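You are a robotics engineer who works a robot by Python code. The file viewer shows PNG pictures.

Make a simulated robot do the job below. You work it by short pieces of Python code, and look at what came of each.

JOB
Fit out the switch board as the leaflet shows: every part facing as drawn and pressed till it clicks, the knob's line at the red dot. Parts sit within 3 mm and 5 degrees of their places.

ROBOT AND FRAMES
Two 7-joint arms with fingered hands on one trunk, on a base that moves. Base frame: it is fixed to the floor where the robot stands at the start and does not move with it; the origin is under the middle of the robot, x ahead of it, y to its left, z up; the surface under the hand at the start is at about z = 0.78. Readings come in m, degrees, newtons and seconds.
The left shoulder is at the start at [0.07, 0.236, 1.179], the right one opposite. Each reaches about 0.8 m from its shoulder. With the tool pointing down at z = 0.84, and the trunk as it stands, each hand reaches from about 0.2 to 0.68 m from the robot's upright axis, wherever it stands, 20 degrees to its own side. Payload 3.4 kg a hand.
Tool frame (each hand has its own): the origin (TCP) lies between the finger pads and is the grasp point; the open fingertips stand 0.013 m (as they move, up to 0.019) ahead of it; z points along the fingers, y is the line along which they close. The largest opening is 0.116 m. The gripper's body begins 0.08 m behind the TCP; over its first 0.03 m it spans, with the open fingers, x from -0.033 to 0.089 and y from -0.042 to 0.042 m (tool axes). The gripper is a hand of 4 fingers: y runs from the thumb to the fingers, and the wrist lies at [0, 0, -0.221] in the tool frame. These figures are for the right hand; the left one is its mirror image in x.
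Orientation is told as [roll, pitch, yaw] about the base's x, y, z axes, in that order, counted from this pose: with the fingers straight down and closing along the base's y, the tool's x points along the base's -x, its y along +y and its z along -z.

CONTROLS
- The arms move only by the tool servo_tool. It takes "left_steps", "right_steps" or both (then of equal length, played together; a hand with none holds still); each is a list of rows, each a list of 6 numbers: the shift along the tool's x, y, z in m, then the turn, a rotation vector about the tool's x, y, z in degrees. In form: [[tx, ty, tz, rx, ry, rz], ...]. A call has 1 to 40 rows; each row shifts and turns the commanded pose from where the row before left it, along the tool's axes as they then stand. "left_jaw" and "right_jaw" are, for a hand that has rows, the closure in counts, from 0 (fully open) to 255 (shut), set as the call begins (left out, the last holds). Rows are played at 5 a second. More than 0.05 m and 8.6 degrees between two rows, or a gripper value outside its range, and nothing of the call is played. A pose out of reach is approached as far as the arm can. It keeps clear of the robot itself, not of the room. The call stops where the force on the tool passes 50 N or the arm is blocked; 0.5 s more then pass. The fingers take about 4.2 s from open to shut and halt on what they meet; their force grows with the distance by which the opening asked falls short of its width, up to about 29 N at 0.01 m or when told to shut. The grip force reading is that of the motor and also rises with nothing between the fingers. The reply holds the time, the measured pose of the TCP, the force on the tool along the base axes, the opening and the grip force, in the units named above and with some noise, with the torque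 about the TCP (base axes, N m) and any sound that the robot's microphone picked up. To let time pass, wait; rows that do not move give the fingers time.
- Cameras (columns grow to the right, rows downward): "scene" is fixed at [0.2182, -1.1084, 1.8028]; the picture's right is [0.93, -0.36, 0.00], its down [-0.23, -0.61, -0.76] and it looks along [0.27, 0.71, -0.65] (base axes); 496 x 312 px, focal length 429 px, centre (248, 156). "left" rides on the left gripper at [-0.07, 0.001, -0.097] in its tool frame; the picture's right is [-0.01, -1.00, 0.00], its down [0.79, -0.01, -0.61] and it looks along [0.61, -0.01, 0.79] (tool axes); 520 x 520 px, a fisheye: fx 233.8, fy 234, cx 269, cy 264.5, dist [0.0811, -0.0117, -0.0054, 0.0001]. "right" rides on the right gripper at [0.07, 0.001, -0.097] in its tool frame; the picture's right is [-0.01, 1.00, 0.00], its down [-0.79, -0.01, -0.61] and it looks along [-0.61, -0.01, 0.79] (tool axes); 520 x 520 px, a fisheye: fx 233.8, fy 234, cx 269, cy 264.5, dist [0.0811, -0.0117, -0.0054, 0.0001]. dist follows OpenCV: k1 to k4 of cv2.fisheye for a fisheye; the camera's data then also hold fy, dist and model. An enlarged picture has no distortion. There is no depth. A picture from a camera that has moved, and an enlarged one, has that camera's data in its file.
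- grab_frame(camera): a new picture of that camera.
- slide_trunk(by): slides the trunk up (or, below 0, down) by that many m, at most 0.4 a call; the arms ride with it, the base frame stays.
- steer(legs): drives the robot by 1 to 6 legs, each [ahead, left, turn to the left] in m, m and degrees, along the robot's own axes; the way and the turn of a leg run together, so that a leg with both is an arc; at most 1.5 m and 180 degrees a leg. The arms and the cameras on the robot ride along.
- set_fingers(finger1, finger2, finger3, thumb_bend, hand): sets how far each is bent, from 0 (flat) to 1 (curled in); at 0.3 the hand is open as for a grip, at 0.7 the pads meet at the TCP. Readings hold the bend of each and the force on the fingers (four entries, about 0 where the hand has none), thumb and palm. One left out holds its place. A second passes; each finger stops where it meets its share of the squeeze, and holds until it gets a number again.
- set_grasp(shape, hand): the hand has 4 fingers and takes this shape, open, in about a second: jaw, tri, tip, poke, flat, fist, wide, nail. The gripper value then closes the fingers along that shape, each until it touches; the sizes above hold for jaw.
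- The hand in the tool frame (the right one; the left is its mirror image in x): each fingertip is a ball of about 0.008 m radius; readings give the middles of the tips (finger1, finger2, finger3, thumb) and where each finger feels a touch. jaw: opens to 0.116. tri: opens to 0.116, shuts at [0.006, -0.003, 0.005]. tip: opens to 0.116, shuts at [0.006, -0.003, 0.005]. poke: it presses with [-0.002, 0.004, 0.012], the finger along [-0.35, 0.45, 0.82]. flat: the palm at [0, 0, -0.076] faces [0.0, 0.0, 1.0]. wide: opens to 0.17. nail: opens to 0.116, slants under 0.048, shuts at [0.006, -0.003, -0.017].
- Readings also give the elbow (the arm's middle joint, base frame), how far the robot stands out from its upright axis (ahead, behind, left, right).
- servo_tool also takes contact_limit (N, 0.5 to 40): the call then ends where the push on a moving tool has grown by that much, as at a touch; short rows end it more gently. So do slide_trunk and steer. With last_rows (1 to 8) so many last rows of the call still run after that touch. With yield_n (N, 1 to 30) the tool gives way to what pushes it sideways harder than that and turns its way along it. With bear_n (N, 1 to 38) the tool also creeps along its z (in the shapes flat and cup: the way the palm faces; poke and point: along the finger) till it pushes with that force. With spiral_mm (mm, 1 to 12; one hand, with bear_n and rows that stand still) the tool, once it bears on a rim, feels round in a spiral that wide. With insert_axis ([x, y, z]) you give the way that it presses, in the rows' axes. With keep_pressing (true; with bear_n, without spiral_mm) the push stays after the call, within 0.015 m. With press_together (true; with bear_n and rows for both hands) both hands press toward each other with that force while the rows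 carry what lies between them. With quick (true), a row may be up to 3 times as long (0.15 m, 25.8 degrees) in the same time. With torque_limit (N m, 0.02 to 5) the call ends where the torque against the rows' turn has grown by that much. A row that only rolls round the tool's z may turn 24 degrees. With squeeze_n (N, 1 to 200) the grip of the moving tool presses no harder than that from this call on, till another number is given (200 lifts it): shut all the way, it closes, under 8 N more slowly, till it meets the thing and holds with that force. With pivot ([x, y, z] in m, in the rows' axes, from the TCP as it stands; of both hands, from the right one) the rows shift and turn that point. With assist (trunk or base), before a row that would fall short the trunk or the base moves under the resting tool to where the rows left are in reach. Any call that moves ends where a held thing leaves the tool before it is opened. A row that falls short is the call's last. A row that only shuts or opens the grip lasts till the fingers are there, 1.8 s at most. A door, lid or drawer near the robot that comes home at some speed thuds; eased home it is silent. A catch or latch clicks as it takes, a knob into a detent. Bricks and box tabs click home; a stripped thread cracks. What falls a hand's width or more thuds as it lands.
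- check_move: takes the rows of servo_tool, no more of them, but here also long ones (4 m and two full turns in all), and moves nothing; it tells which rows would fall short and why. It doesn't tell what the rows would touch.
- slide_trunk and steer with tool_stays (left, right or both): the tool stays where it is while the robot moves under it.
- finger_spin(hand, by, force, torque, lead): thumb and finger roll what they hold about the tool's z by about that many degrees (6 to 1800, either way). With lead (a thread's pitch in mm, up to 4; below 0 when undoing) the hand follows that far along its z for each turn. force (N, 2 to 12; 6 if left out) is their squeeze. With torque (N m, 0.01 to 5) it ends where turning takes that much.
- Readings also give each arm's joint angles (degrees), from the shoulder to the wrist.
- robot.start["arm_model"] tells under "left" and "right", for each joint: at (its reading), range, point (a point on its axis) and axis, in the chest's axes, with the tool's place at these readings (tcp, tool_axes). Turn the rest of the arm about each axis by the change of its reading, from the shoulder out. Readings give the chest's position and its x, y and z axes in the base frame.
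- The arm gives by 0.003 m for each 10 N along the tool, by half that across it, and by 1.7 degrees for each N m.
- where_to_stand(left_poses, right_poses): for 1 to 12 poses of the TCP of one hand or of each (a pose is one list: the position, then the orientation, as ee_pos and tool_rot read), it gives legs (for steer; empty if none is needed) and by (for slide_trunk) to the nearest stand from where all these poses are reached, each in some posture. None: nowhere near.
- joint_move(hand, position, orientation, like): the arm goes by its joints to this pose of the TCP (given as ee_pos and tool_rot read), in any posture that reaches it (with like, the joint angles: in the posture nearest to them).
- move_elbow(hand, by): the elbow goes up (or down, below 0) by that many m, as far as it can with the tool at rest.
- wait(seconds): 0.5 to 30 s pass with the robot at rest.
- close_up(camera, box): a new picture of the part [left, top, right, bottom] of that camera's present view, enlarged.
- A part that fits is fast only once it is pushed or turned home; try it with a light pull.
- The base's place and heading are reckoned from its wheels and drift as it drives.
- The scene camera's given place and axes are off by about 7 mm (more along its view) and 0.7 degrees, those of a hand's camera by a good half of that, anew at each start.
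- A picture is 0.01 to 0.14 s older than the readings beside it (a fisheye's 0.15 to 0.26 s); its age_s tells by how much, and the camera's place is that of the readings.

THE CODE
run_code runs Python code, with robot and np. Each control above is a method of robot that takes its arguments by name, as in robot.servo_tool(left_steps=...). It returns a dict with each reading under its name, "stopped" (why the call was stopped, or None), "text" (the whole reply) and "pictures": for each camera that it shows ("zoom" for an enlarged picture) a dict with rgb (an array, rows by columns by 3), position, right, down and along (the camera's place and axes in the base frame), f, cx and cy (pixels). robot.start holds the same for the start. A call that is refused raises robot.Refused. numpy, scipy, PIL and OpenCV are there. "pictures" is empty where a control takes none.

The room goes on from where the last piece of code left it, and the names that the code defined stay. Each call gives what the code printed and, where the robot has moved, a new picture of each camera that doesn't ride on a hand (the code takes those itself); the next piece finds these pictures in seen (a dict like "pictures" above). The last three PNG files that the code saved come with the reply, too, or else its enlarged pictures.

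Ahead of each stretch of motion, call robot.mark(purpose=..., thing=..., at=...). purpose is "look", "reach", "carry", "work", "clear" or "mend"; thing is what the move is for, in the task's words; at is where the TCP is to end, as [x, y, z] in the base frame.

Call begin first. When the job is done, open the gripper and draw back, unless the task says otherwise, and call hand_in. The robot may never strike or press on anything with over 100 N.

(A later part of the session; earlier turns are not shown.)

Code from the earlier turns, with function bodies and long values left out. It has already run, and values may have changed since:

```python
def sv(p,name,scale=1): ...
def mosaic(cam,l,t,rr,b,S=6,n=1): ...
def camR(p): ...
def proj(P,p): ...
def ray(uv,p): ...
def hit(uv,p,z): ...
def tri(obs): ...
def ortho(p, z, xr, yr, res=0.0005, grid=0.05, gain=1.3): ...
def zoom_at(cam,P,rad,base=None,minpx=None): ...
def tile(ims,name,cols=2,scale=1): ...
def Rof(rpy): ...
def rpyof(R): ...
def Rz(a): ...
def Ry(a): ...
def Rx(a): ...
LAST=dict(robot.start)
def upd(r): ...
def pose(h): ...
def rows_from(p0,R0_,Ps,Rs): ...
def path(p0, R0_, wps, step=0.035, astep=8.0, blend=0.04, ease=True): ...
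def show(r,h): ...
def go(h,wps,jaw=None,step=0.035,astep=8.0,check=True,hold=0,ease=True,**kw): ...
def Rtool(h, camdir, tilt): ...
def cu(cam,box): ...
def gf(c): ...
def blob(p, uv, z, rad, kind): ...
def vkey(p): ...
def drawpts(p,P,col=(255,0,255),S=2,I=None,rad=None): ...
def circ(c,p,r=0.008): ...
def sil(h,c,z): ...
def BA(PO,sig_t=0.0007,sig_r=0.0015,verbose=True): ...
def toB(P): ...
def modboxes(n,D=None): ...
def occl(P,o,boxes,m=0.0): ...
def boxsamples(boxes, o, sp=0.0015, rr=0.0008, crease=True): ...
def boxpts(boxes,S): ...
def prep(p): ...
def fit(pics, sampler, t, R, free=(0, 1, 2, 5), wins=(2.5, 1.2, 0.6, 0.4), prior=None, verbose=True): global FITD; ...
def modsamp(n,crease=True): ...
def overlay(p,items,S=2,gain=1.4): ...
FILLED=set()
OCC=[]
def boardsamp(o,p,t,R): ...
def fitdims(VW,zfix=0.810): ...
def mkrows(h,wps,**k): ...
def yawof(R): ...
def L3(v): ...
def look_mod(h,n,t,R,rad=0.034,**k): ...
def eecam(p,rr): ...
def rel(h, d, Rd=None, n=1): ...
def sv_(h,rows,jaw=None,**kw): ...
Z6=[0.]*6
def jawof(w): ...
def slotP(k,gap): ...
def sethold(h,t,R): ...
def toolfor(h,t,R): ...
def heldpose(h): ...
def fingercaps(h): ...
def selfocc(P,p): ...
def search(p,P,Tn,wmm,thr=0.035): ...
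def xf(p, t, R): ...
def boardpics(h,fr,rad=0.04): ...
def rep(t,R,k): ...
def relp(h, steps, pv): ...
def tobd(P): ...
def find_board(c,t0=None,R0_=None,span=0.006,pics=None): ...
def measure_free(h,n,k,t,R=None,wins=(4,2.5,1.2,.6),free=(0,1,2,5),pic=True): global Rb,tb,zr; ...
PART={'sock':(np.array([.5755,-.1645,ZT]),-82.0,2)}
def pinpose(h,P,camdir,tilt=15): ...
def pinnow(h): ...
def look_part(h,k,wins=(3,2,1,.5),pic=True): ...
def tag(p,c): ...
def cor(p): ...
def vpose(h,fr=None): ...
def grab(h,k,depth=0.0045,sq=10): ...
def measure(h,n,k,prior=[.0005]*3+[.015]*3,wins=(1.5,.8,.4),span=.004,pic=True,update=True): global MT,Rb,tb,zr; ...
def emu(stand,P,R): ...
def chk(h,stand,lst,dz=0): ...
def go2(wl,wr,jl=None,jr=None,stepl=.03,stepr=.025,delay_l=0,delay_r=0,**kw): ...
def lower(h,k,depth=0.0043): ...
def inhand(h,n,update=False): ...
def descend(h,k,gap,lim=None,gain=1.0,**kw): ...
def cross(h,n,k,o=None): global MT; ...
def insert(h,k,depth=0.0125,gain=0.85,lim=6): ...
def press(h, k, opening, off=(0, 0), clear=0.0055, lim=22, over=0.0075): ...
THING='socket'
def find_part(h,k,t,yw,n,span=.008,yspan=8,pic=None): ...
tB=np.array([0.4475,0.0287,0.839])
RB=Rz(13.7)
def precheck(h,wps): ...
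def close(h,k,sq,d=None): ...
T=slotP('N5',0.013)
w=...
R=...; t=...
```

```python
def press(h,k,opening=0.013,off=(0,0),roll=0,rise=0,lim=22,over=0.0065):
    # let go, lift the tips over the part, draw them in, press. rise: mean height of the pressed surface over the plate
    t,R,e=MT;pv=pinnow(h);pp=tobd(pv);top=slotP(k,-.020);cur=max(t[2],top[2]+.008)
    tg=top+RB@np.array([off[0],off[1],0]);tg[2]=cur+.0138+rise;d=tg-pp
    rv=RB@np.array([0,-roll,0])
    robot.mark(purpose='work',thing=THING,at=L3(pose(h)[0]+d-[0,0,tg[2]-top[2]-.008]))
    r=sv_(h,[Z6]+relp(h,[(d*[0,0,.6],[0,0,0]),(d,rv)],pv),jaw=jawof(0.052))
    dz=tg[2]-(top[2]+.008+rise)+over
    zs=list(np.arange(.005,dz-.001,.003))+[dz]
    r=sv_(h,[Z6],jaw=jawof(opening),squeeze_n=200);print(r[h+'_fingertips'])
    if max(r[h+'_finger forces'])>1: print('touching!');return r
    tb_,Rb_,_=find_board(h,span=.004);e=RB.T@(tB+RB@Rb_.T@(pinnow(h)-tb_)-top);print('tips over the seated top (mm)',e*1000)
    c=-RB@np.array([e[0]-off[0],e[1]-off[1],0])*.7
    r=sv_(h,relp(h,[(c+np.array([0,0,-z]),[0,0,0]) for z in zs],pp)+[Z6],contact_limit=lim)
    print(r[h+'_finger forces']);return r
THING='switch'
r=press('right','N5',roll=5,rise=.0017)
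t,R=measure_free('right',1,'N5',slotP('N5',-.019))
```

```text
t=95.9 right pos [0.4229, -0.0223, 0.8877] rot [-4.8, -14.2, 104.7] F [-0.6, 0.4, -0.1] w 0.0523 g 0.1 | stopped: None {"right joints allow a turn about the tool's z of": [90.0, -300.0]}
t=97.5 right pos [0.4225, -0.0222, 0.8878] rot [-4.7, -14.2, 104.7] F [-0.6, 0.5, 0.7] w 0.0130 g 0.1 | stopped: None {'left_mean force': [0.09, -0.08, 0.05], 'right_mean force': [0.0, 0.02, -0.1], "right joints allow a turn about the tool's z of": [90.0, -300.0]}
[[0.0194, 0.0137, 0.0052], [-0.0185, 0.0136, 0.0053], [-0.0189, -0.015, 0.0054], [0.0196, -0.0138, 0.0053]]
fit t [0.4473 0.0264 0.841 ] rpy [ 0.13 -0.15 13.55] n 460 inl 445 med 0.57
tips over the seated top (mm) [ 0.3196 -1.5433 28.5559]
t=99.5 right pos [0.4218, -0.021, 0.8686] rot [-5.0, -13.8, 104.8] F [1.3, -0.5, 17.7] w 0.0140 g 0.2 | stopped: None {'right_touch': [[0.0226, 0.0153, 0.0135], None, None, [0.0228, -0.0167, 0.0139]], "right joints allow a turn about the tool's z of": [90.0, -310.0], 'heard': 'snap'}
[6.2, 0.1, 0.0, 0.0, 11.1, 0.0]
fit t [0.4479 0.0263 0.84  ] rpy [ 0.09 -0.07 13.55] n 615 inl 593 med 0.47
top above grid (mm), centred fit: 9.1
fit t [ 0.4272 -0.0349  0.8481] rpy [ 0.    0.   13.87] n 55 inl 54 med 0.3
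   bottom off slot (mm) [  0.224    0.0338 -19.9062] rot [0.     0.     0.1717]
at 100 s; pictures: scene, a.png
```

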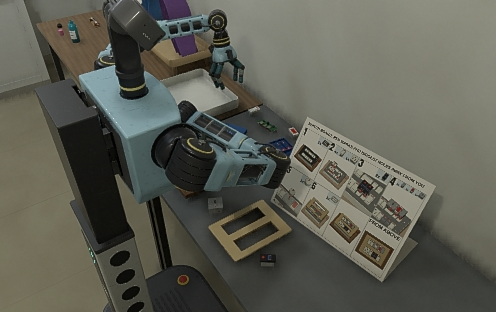

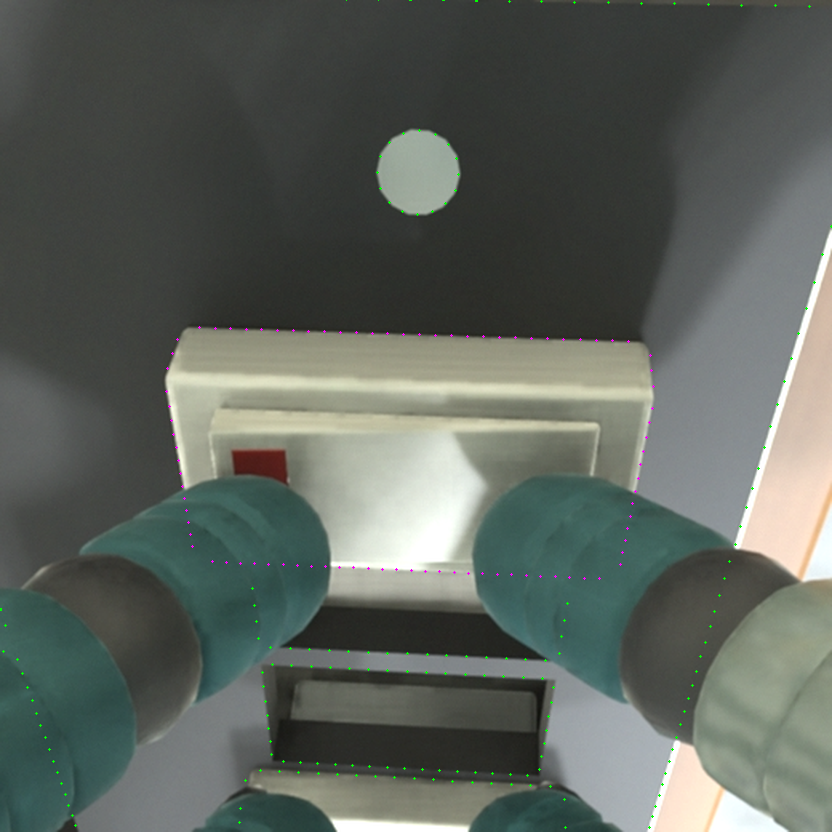

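```python
FILLED.add('N5');OCC[:]=[]
p0,Ra=pose('right')
wr=[(p0+[0,0,.035],Ra),pinpose('right',[.48,-.14,.93],320),pinpose('right',[.58,-.35,.94],66.7)]
t,yw,n=PART['swD']
wl=[pinpose('left',t+[-.03,-.01,.14],yw+90,12),pinpose('left',t+[0,0,.11],yw+90,12)]
robot.mark(purpose='reach',thing='switch',at=L3(wl[-1][0]-[0,0,.114]))
r=go2(wl,wr,jl=jawof(.058),jr=jawof(.060),stepl=.012,stepr=.035)
print(r['left_joint angles'],r['chest position'])
z=cu('scene',[40,50,260,188+50]);sv(z,'b.png',2);ZC=z
t,R=look_part('left','swD')
```

```text
t=104.8 left pos [0.7749, 0.2391, 0.9284] rot [0.0, 11.9, 101.0] F [0.2, -0.9, 0.6] w 0.0571 g 0.0 | stopped: None {"left joints allow a turn about the tool's z of": [170.0, -160.0], "right joints allow a turn about the tool's z of": [240.0, -100.0]}
t=104.8 right pos [0.573, -0.3662, 0.9415] rot [-0.7, -14.7, -113.3] F [0.3, -0.2, 0.0] w 0.0602 g 0.0 | stopped: None {"left joints allow a turn about the tool's z of": [170.0, -160.0], "right joints allow a turn about the tool's z of": [240.0, -100.0]}
[82.5, 30.0, -77.4, 37.9, -89.1, 89.2, 4.3] [0.2399, -0.1916, 1.178]
fit t [0.7734 0.2555 0.807 ] rpy [ 0.    0.   10.99] n 178 inl 178 med 0.06
pinch in part frame (mm): [ -1.7002   1.1749 112.5838] axis [-1.     -0.0001 -0.    ]
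at 105 s; pictures: scene, b.png, a.png
```

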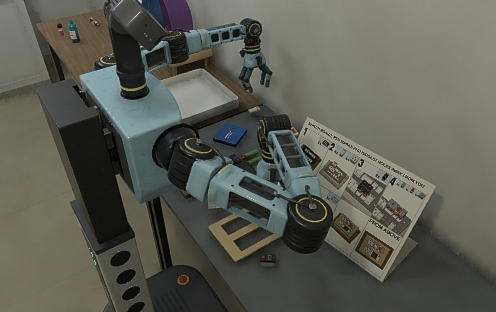

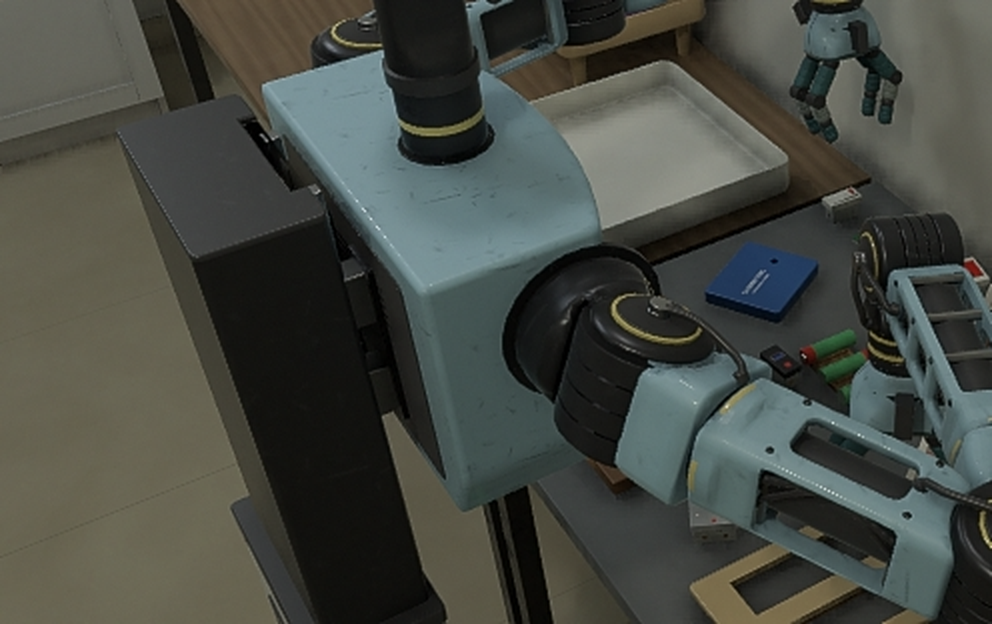

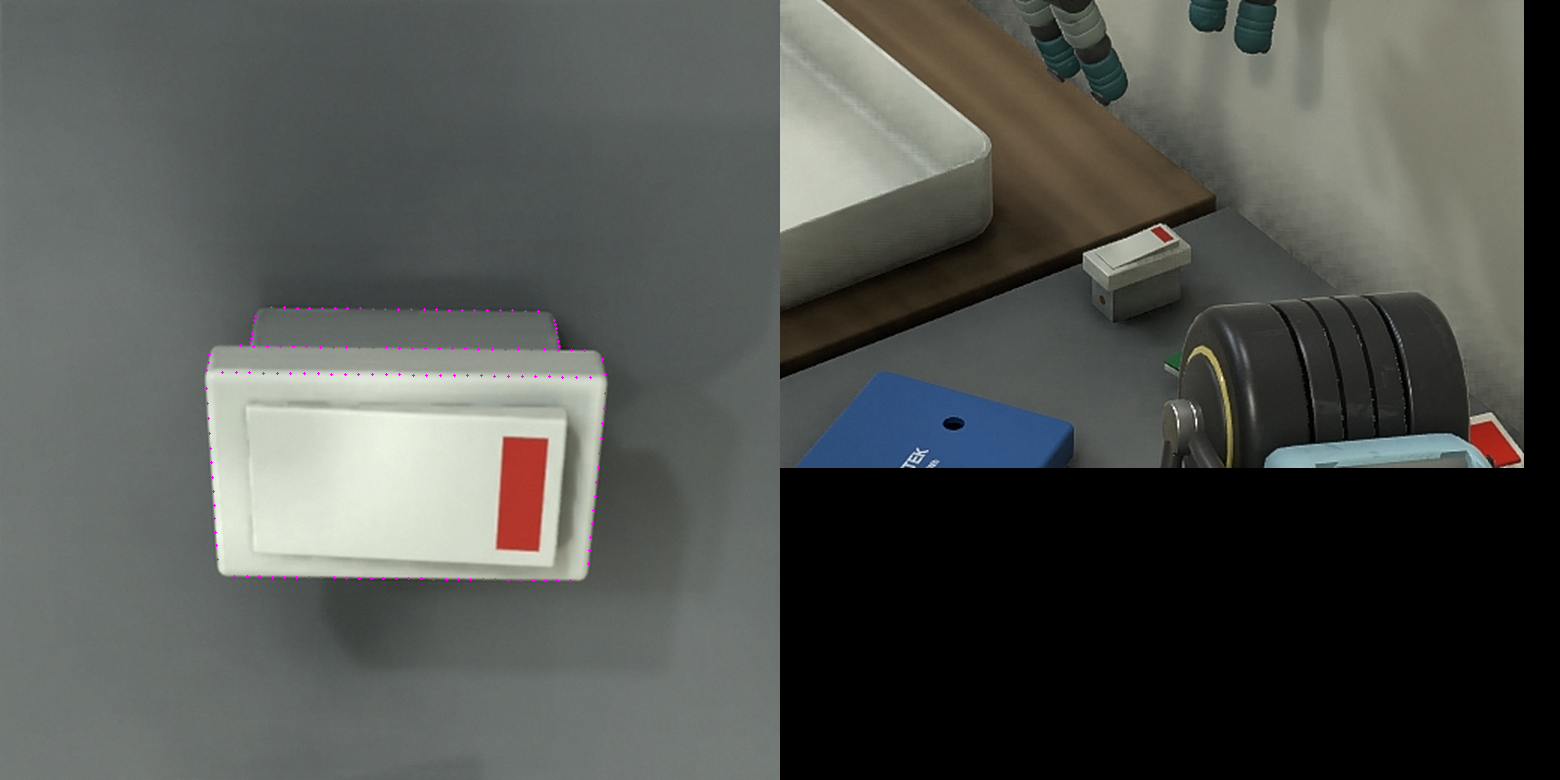

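```python
zc=cor(ZC);b0=np.array([0.2405,-0.197,0]);Rb0=Rz(13.2)
for yy in (-0.15,-0.17):
  for uv in [(466,511),(588,458),(425,292)]:
    d=Rb0.T@ray(np.array(uv)/2,zc);o=Rb0.T@(zc['position']-b0);print(o+d*(yy-o[1])/d[1])
t,yw,n=PART['swD']
for dz in (0,.02,.04,.06,.08):
    print(dz,end=' ');precheck('left',[pinpose('left',t+[0,0,dz+.02],yw+90,12),pinpose('left',t+[0.002,0,dz-.006],yw+90,12)])
```

```text
[-0.0355 -0.15    1.0463]
[ 0.0632 -0.15    1.0451]
[-0.0293 -0.15    1.2442]
[-0.0407 -0.17    1.0668]
[ 0.0553 -0.17    1.0656]
[-0.0347 -0.17    1.2594]
0 left hand would fall short: row 2 (row 2: the arm is stretched; short by 0.024 m and 0.0 degrees; the last pose is in reach with the trunk moved by -0.05 m; with assist the robot looks for a place from which the rows are in reach)
0.02 left hand would fall short: row 2 (row 2: the arm is stretched; short by 0.007 m and 0.0 degrees; the last pose is in reach with the trunk moved by -0.05 m; with assist the robot looks for a place from which the rows are in reach)
0.04 every row is in reach
0.06 every row is in reach
0.08 every row is in reach
at 105 s; pictures: scene
```

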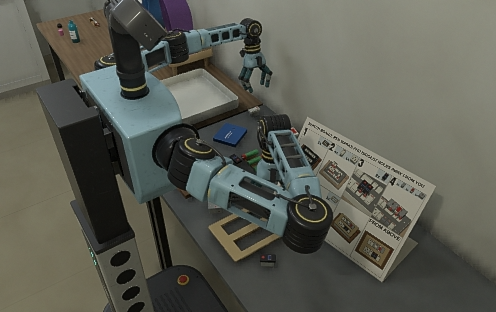

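```python
r=upd(robot.slide_trunk(by=-0.07));show(r,'left')
t,R=look_part('left','swD',pic=False)
def lower(h,k,depth=0.004,gain=.7):
    t,yw,n=PART[k];d=(t+[0,0,-depth]-pinnow(h))*[gain,gain,1]
    fs=(.3,.65,.88,1) if abs(d[2])<.02 else (.15,.45,.72,.9,.97,1)
    r=sv_(h,relp(h,[(d*[min(1,f*1.6),min(1,f*1.6),f],[0,0,0]) for f in fs],t))
    t,R=look_part(h,k,wins=(3,2,1,.5));return R.T@(pinnow(h)-t)*1000
e=lower('left','swD',0.0035)
```

```text
t=106.3 left pos [0.7748, 0.2402, 0.8599] rot [-0.1, 11.9, 101.0] F [0.0, 0.9, -0.2] w 0.0571 g 0.1 | stopped: None {}
fit t [0.7739 0.2562 0.8081] rpy [ 0.    0.   10.93] n 180 inl 180 med 0.02
pinch in part frame (mm): [-2.1154  1.6669 42.9844] axis [-1.     -0.0017 -0.0017]
t=107.8 left pos [0.7776, 0.2385, 0.8136] rot [0.1, 11.9, 100.8] F [-0.7, 0.1, -0.2] w 0.0571 g 0.0 | stopped: None {"left joints allow a turn about the tool's z of": [170.0, -170.0]}
fit t [0.7734 0.2545 0.808 ] rpy [ 0.    0.   10.75] n 179 inl 178 med 0.04
pinch in part frame (mm): [ 1.1066  1.0985 -3.1635] axis [-1.     -0.0005  0.0017]
at 108 s; pictures: scene, a.png
```

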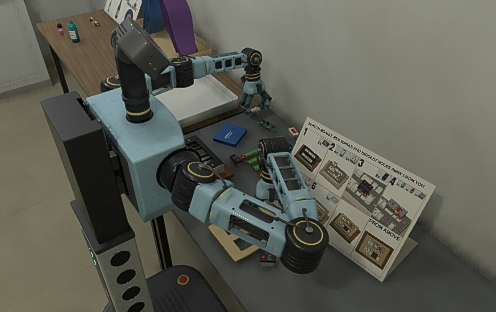

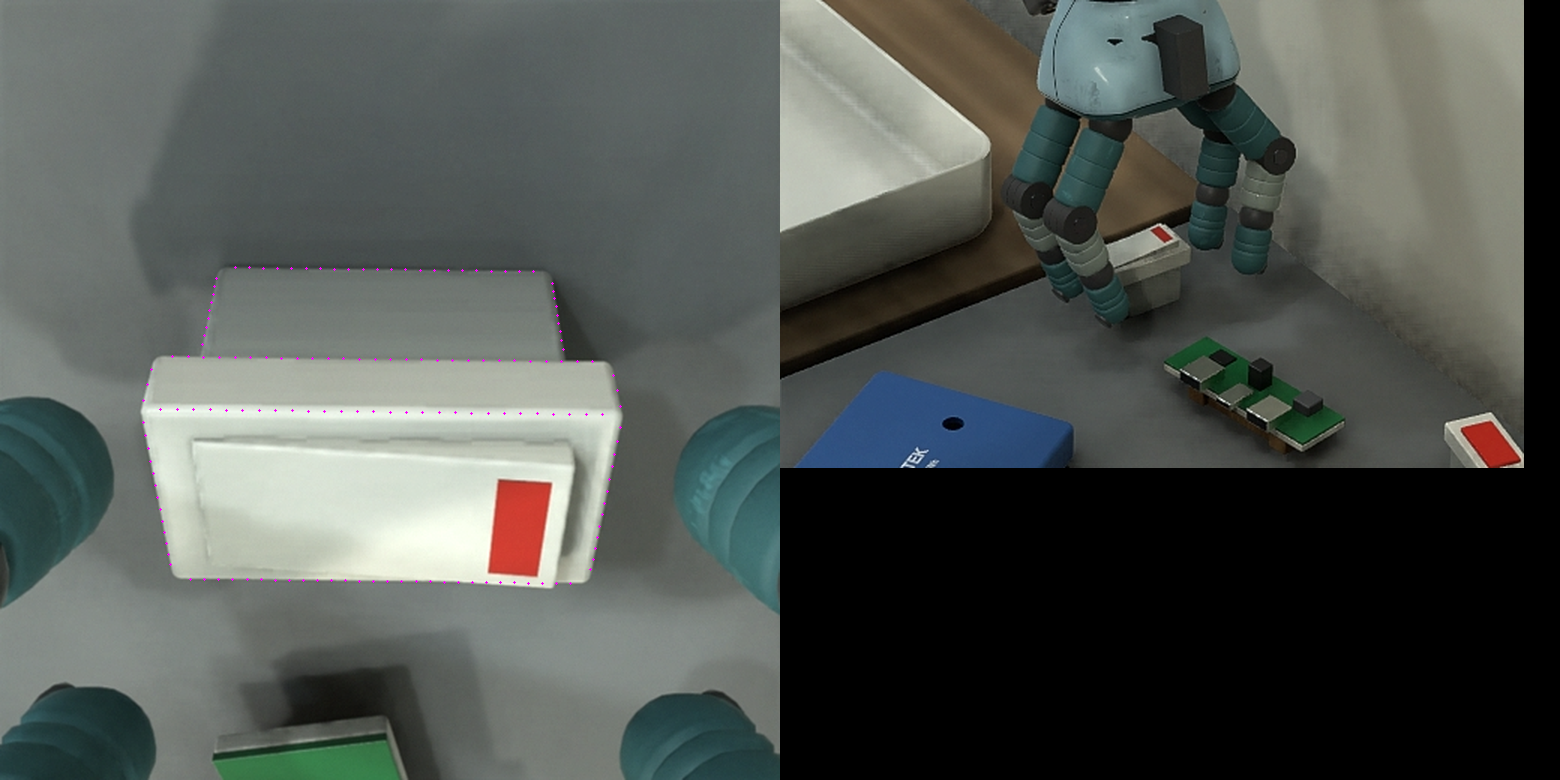

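```python
t,R=close('left','swD',8)
T=slotP('F2',0.013)
w=[toolfor('left',T+[0.04,.03,0.035],RB),toolfor('left',T+[0,0,0.02],RB),toolfor('left',T,RB)]
robot.mark(purpose='carry',thing='switch',at=L3(w[-1][0]-[0,0,0.025]))
print(LAST['left_finger forces'])
```

```text
t=111.3 left pos [0.7775, 0.2385, 0.8136] rot [0.1, 11.9, 100.8] F [0.7, 0.3, -1.0] w 0.0265 g 8.1 | stopped: None {'left_mean force': [-0.13, -0.06, 0.13], 'left_touch': [[-0.0193, 0.0234, 0.0042], None, None, [-0.0196, -0.0222, 0.0043]], 'right_mean force': [0.07, -0.08, 0.0], "left joints allow a turn about the tool's z of": [170.0, -170.0]}
[[-0.0182, 0.028, 0.0034], [0.0192, 0.005, 0.0052], [0.0186, -0.0064, 0.0039], [-0.0194, -0.0284, 0.0036]] [7.0, 0.0, 0.0, 0.1, 7.1, 0.0]
fit t [0.7741 0.2544 0.8094] rpy [ 0.    0.   10.67] n 156 inl 153 med 0.11
pinch in part frame (mm): [ 0.3013  1.283  -4.6103] axis [-1.     -0.0019  0.0017]
[7.0, 0.0, 0.0, 0.1, 7.1, 0.0]
at 111 s; pictures: scene, a.png
```

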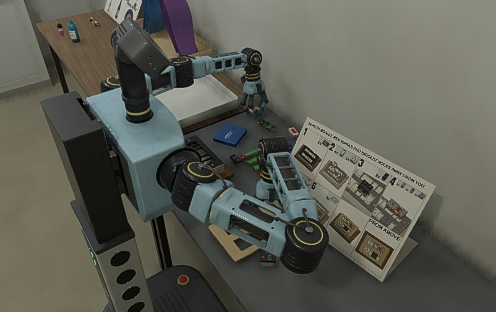

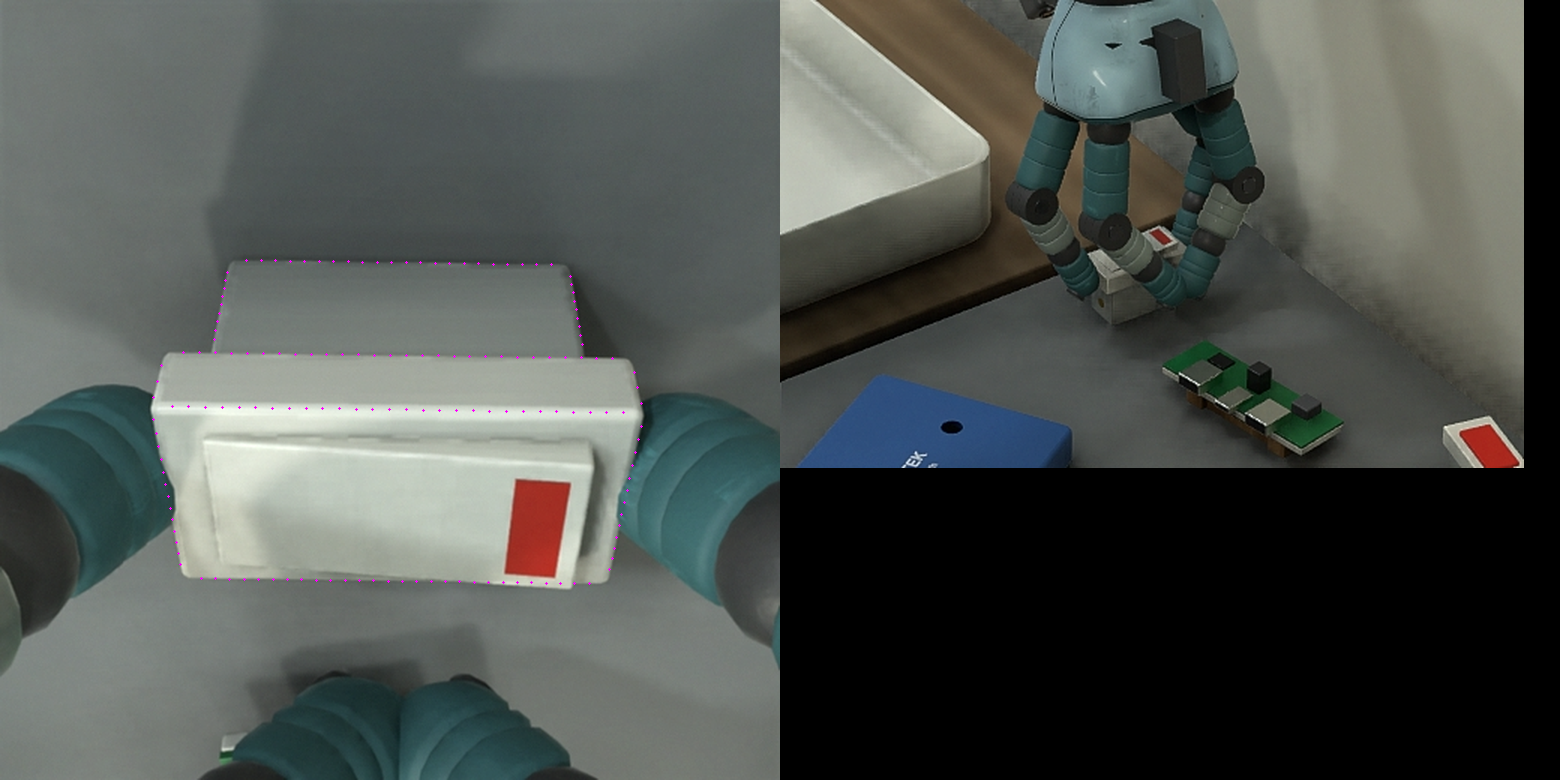

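```python
r=sv_('left',relp('left',[(np.array([0,0,.005]),[0,0,0]),(np.array([-.004,-.002,.012]),[0,0,0])],t),squeeze_n=8)
if inhand('left',1):
    r=upd(robot.slide_trunk(by=0.14));show(r,'left')
    if inhand('left',1):
        r=go('left',w,step=0.03,squeeze_n=8);print(r['left_joint angles'])
        if not r['stopped']: t,R=measure('left',1,'F2',span=.006)
```

```text
t=112.2 left pos [0.7729, 0.2371, 0.8254] rot [0.0, 11.8, 100.8] F [0.8, -0.4, -0.1] w 0.0264 g 8.2 | stopped: None {'left_touch': [[-0.019, 0.023, 0.0045], None, None, [-0.0189, -0.0217, 0.0044]], "left joints allow a turn about the tool's z of": [170.0, -170.0]}
in-hand change mm [-0.4457 -0.0543  0.0237] deg [ 0.2384 -0.8364  0.3456] [7.0, 0.1, 0.1, 0.1, 7.2, 0.0]
t=114.7 left pos [0.773, 0.236, 0.9641] rot [0.2, 11.9, 100.9] F [0.1, -0.7, -0.3] w 0.0264 g 8.4 | stopped: None {'left_touch': [[-0.0188, 0.0224, 0.0039], None, None, [-0.0182, -0.0216, 0.0035]]}
in-hand change mm [-0.4177  0.0544  0.1173] deg [ 0.0804 -0.7128  0.2321] [7.1, 0.0, 0.0, 0.0, 7.1, 0.0]
t=118.0 left pos [0.4769, 0.0541, 0.8843] rot [-0.1, 12.0, 103.5] F [-0.3, -0.4, -1.6] w 0.0264 g 8.5 | stopped: None {'left_touch': [[-0.0192, 0.0225, 0.0042], None, None, [-0.0193, -0.0223, 0.0038]], "left joints allow a turn about the tool's z of": [240.0, -100.0]}
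[52.8, 73.3, -86.8, 137.4, -116.8, 65.3, 65.9]
fit t [0.4483 0.0274 0.8369] rpy [ 0.06 -0.01 13.63] n 643 inl 612 med 0.55
   bottom off slot (mm) [-1.0944  1.2004 14.074 ] rot [-0.1635 -0.1815 -0.2159]
fit t [0.4715 0.0713 0.8824] rpy [-0.1  -0.83 13.66] n 155 inl 153 med 0.11
   bottom off slot (mm) [-1.1391  1.4899 14.4365] rot [-0.1023 -0.8285 -0.0429]
at 118 s; pictures: scene, a.png
```

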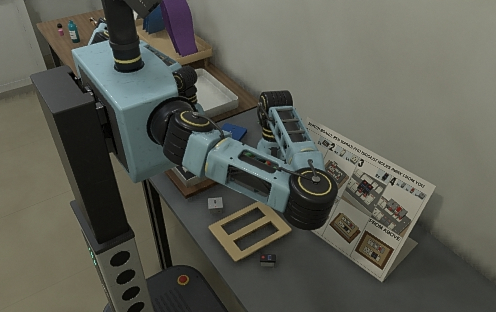

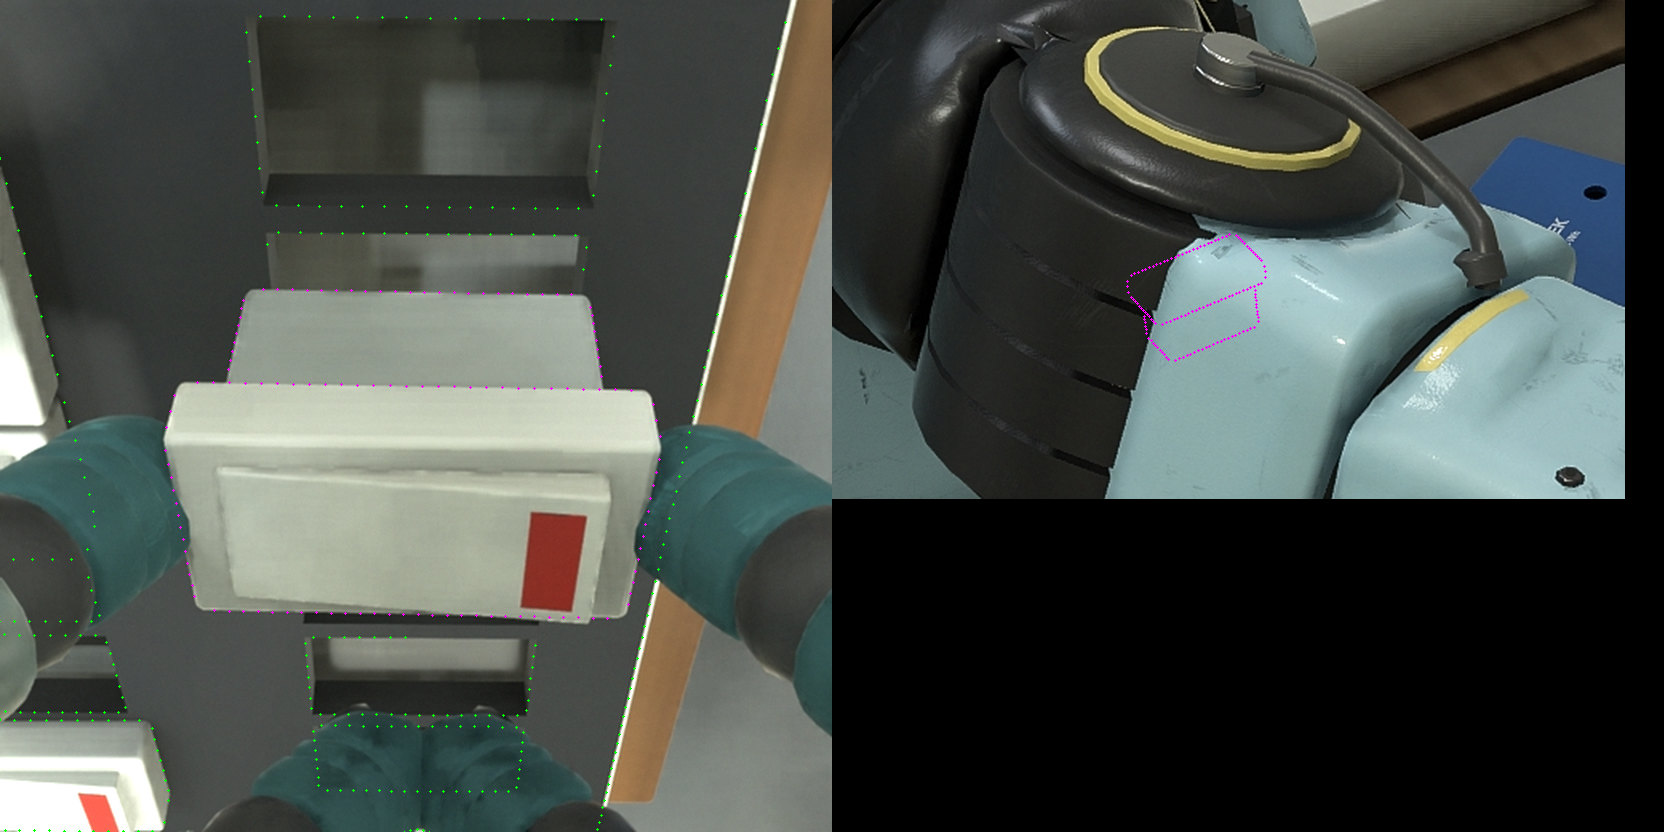

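```python
def setin(h,n,k,g=.75):
    r=descend(h,k,0.004,gain=g)
    t,R=measure(h,n,k,span=.005)
    if np.abs(MT[2][:2]).max()<.002:
        r=insert(h,k,gain=g)
        t,R=measure(h,n,k,span=.005)
    return MT[2]
e=setin('left',1,'F2')
```

```text
t=119.0 left pos [0.479, 0.0533, 0.8746] rot [0.4, 11.7, 103.6] F [0.3, -0.4, -0.2] w 0.0265 g 7.6 | stopped: None {'left_touch': [[-0.0196, 0.0218, 0.0044], None, None, [-0.0187, -0.0227, 0.0045]], "left joints allow a turn about the tool's z of": [240.0, -110.0]}
fit t [0.4487 0.0271 0.8393] rpy [ 0.15 -0.05 13.61] n 645 inl 585 med 0.5
   bottom off slot (mm) [0.1115 0.8432 2.4181] rot [ 0.1144 -0.3053 -0.0327]
fit t [0.474  0.0712 0.8705] rpy [ 0.    0.68 13.41] n 152 inl 150 med 0.14
   bottom off slot (mm) [0.5123 0.8309 2.507 ] rot [ 0.0039  0.6839 -0.2903]
t=120.7 left pos [0.4775, 0.0527, 0.8694] rot [0.3, 11.7, 103.6] F [0.4, -1.1, 1.6] w 0.0270 g 7.9 | stopped: stopped in row 6 (left hand): the force on the tool changed by as much as was asked; the commanded pose now lies on the row's line, as far along as the tool got {'left_touch': [[-0.0188, 0.0219, 0.0039], None, None, [-0.019, -0.023, 0.0042]], "left joints allow a turn about the tool's z of": [240.0, -110.0], 'stopped in row 6 (left hand)': "the force on the tool changed by as much as was asked; the commanded pose now lies on the row's line, as far along as the tool got"}
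fit t [0.4469 0.0265 0.8389] rpy [ 0.03 -0.08 13.67] n 628 inl 563 med 0.61
   bottom off slot (mm) [ 0.8667  0.6741 -2.2256] rot [ 0.1264  0.6173 -0.3239]
fit t [0.4742 0.0708 0.8666] rpy [ 0.42  0.49 13.28] n 129 inl 125 med 0.12
   bottom off slot (mm) [ 0.7014  0.6258 -1.4432] rot [ 0.4191  0.489  -0.4168]
at 121 s; pictures: scene, a.png
```

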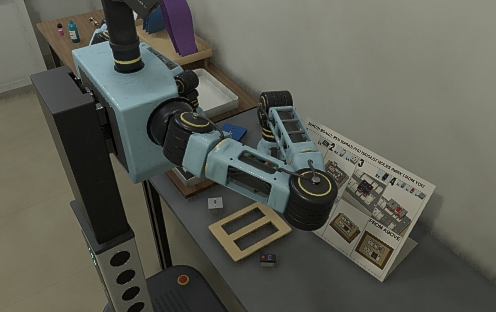

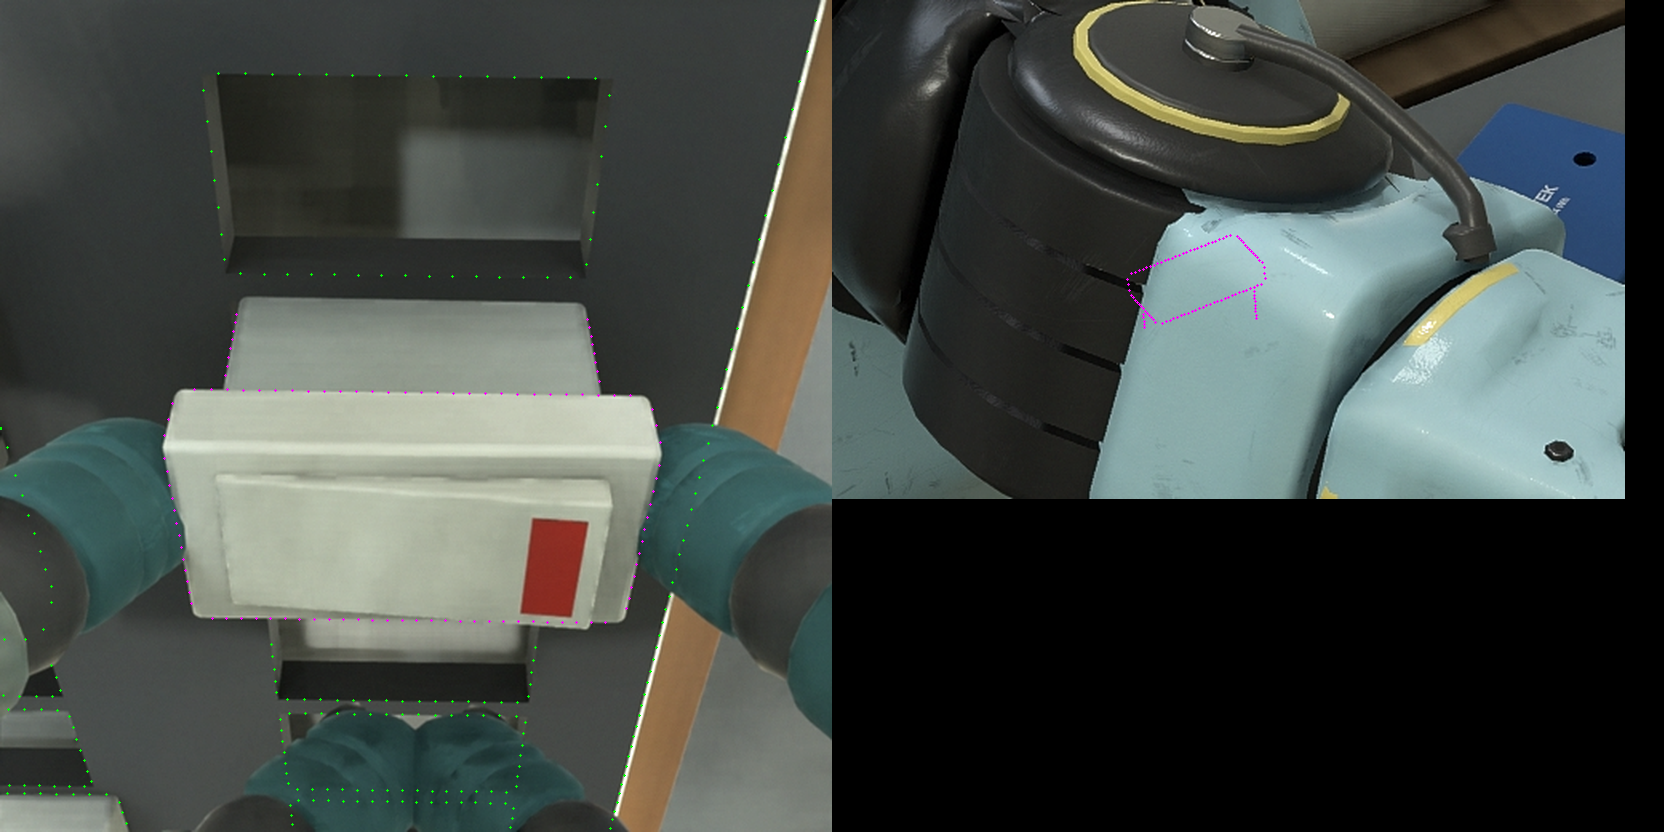

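```python
def ease(h,n,k,gain=1.6,depth=.0125):
    t,R,e=MT;c=-RB@np.array([e[0],e[1],0])*gain
    st=[(c*.5+[0,0,.001],[0,0,0]),(c+[0,0,.001],[0,0,0]),(c,[0,0,0])]+[(c+[0,0,-z],[0,0,0]) for z in (.0015,.004,.0075,depth+e[2])]
    r=sv_(h,relp(h,st,t),contact_limit=6)
    return measure(h,n,k,span=.005)
t,R=ease('left',1,'F2')
```

```text
t=122.8 left pos [0.4767, 0.0519, 0.861] rot [0.3, 11.9, 103.6] F [-0.1, 0.7, -3.7] w 0.0266 g 8.3 | stopped: stopped in row 7 (left hand): the force on the tool changed by as much as was asked; the commanded pose now lies on the row's line, as far along as the tool got {'left_touch': [[-0.019, 0.022, 0.0047], None, None, [-0.0186, -0.0229, 0.0035]], "left joints allow a turn about the tool's z of": [240.0, -110.0], 'stopped in row 7 (left hand)': "the force on the tool changed by as much as was asked; the commanded pose now lies on the row's line, as far along as the tool got"}
fit t [0.4473 0.0269 0.8386] rpy [-0.09 -0.11 13.65] n 575 inl 504 med 0.65
   bottom off slot (mm) [-0.8115 -0.3267 -9.5539] rot [ 0.3314  0.5184 -0.3956]
fit t [0.4734 0.0697 0.8572] rpy [ 0.73  0.41 13.6 ] n 120 inl 116 med 0.16
   bottom off slot (mm) [ -0.3429  -0.1242 -10.8286] rot [ 0.731   0.4108 -0.0984]
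at 123 s; pictures: scene, a.png
```

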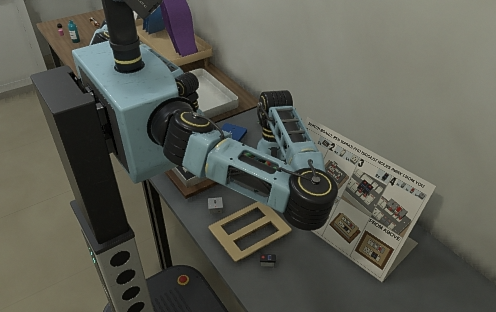

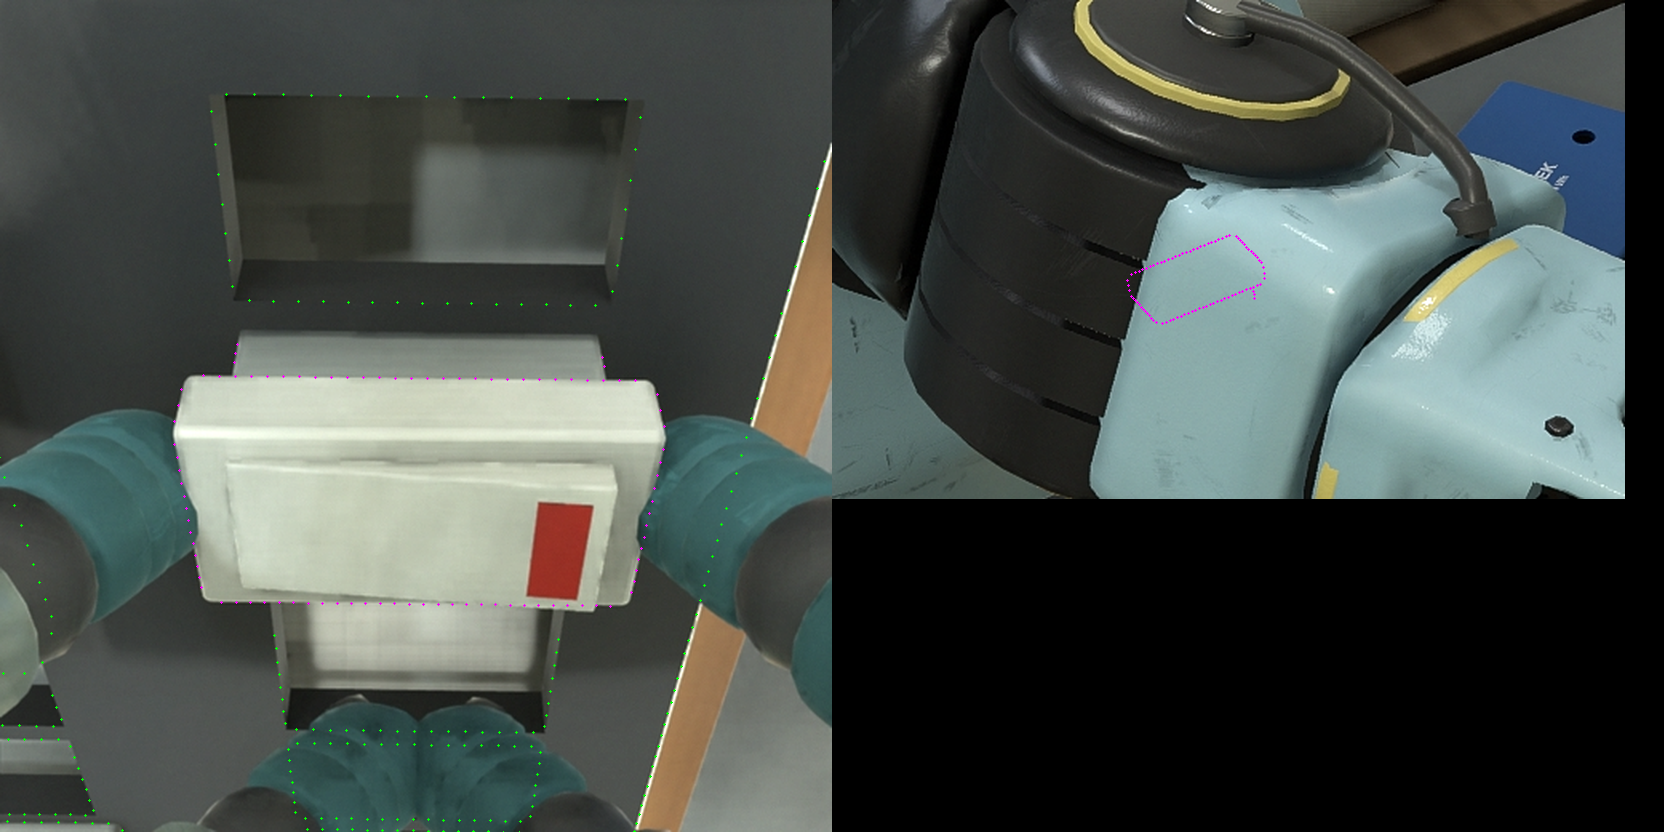

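```python
def press_ok(h,k,roll):
    pv=pinnow(h);rows=relp(h,[(np.array([0,0,.015]),[0,0,0]),(np.array([0,0,.024]),RB@np.array([0,-roll,0])),(np.array([0,0,-.003]),RB@np.array([0,-roll,0]))],pv)
    s=robot.check_move(**{h+'_steps':rows})['text'].split('\n')[0];print(s);return 'every' in s
if press_ok('left','F2',5):
    r=press('left','F2',roll=5,rise=.0017)
    t,R=measure_free('left',1,'F2',slotP('F2',-.019))
```

```text
every row is in reach
t=125.1 left pos [0.4776, 0.0535, 0.8813] rot [-4.4, 11.7, 102.6] F [0.0, -0.5, 0.1] w 0.0521 g 0.1 | stopped: None {"left joints allow a turn about the tool's z of": [250.0, -100.0]}
t=127.1 left pos [0.4765, 0.0526, 0.8807] rot [-4.4, 11.7, 102.7] F [-0.3, 0.4, 0.6] w 0.0147 g 0.0 | stopped: None {'left_mean force': [0.0, -0.11, 0.05], 'right_mean force': [-0.01, 0.07, -0.2], "left joints allow a turn about the tool's z of": [250.0, -100.0]}
[[-0.0186, 0.0137, 0.0049], [0.0192, 0.014, 0.0038], [0.0189, -0.0154, 0.0041], [-0.0178, -0.0147, 0.0043]]
fit t [0.4484 0.0273 0.8382] rpy [-0.02 -0.17 13.64] n 513 inl 439 med 0.62
tips over the seated top (mm) [-0.9973  1.336  24.6968]
t=129.5 left pos [0.4794, 0.0513, 0.8696] rot [-4.6, 10.7, 102.6] F [-0.9, -0.4, 3.8] w 0.0116 g 0.2 | stopped: stopped in row 8 (left hand): the force on the tool changed by as much as was asked; the commanded pose now lies on the row's line, as far along as the tool got {'left_touch': [[-0.0233, 0.0168, 0.015], None, None, None], "left joints allow a turn about the tool's z of": [260.0, -100.0], 'heard': 'snap', 'stopped in row 8 (left hand)': "the force on the tool changed by as much as was asked; the commanded pose now lies on the row's line, as far along as the tool got"}
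[3.7, 0.0, 0.1, 0.0, 0.1, 0.1]
fit t [0.4477 0.027  0.8395] rpy [-0.16 -0.09 13.63] n 592 inl 512 med 0.62
top above grid (mm), centred fit: 9.2
fit t [0.4737 0.0699 0.8477] rpy [ 0.    0.   14.34] n 56 inl 56 med 0.12
   bottom off slot (mm) [  0.251   -0.3361 -20.3145] rot [0.     0.     0.6383]
at 129 s; pictures: scene, a.png
```

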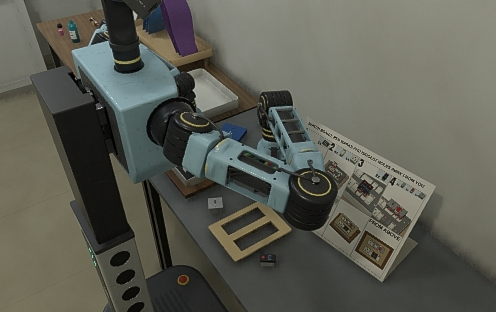

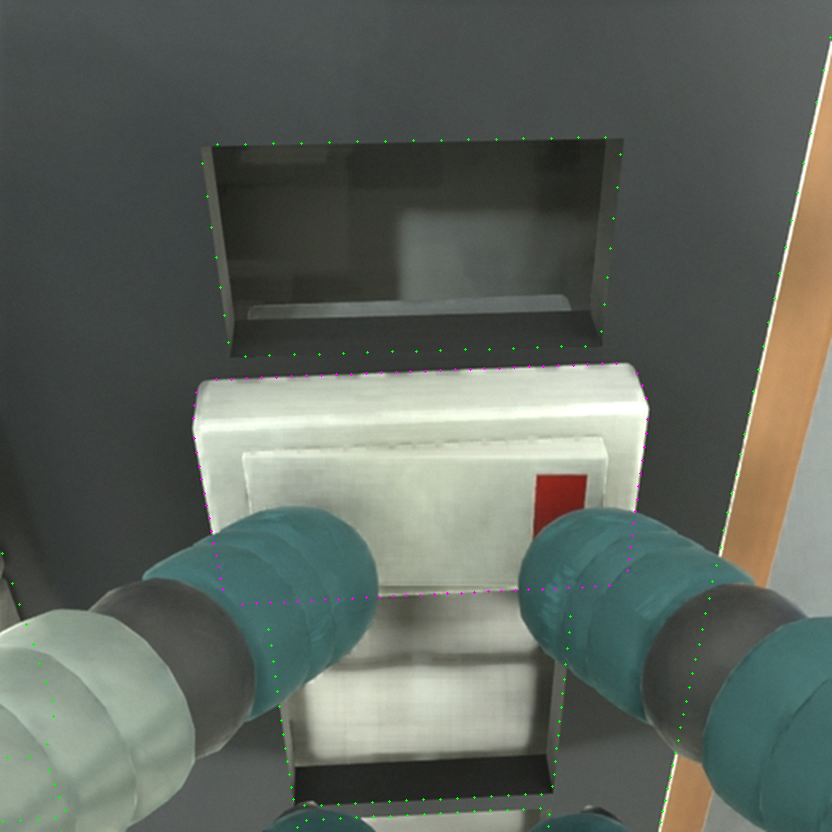

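```python
FILLED.add('F2');OCC[:]=[]
tB=np.array([0.448,0.027,0.839]);RB=Rz(13.63)
t,yw,n=PART['swC'];p0,Ra=pose('left')
w=[(p0+[0.003,0,.03],Ra),pinpose('left',t+[-.08,.06,.10],yw+90,22),pinpose('left',t+[-.004,.022,.055],yw+90,25)]
precheck('left',w+[pinpose('left',t+[0.002,0,-.006],yw+90,25)])
robot.mark(purpose='reach',thing='switch',at=L3(pinpose('left',t+[0,0,-.004],yw+90,25)[0]))
r=go('left',w,jaw=jawof(.058),step=.03)
t,R=look_part('left','swC')
f=gf('left');z=cor(zoom_at('left',[.80,-.14,.80],.075,cor(f)));ZLF=z
tile([f['rgb'],overlay(z,[],1)],'b.png',2,1.6)
```

```text
every row is in reach
t=132.9 left pos [0.7846, -0.091, 0.8793] rot [-0.2, 25.3, 99.2] F [-0.1, 0.2, -0.3] w 0.0579 g 0.1 | stopped: None {"left joints allow a turn about the tool's z of": [200.0, -140.0]}
fit t [ 0.7862 -0.1006  0.8084] rpy [0.   0.   9.91] n 182 inl 180 med 0.08
pinch in part frame (mm): [ 0.3254 24.7913 58.2836] axis [-0.9999  0.0109 -0.0032]
at 133 s; pictures: scene, a.png, b.png
```

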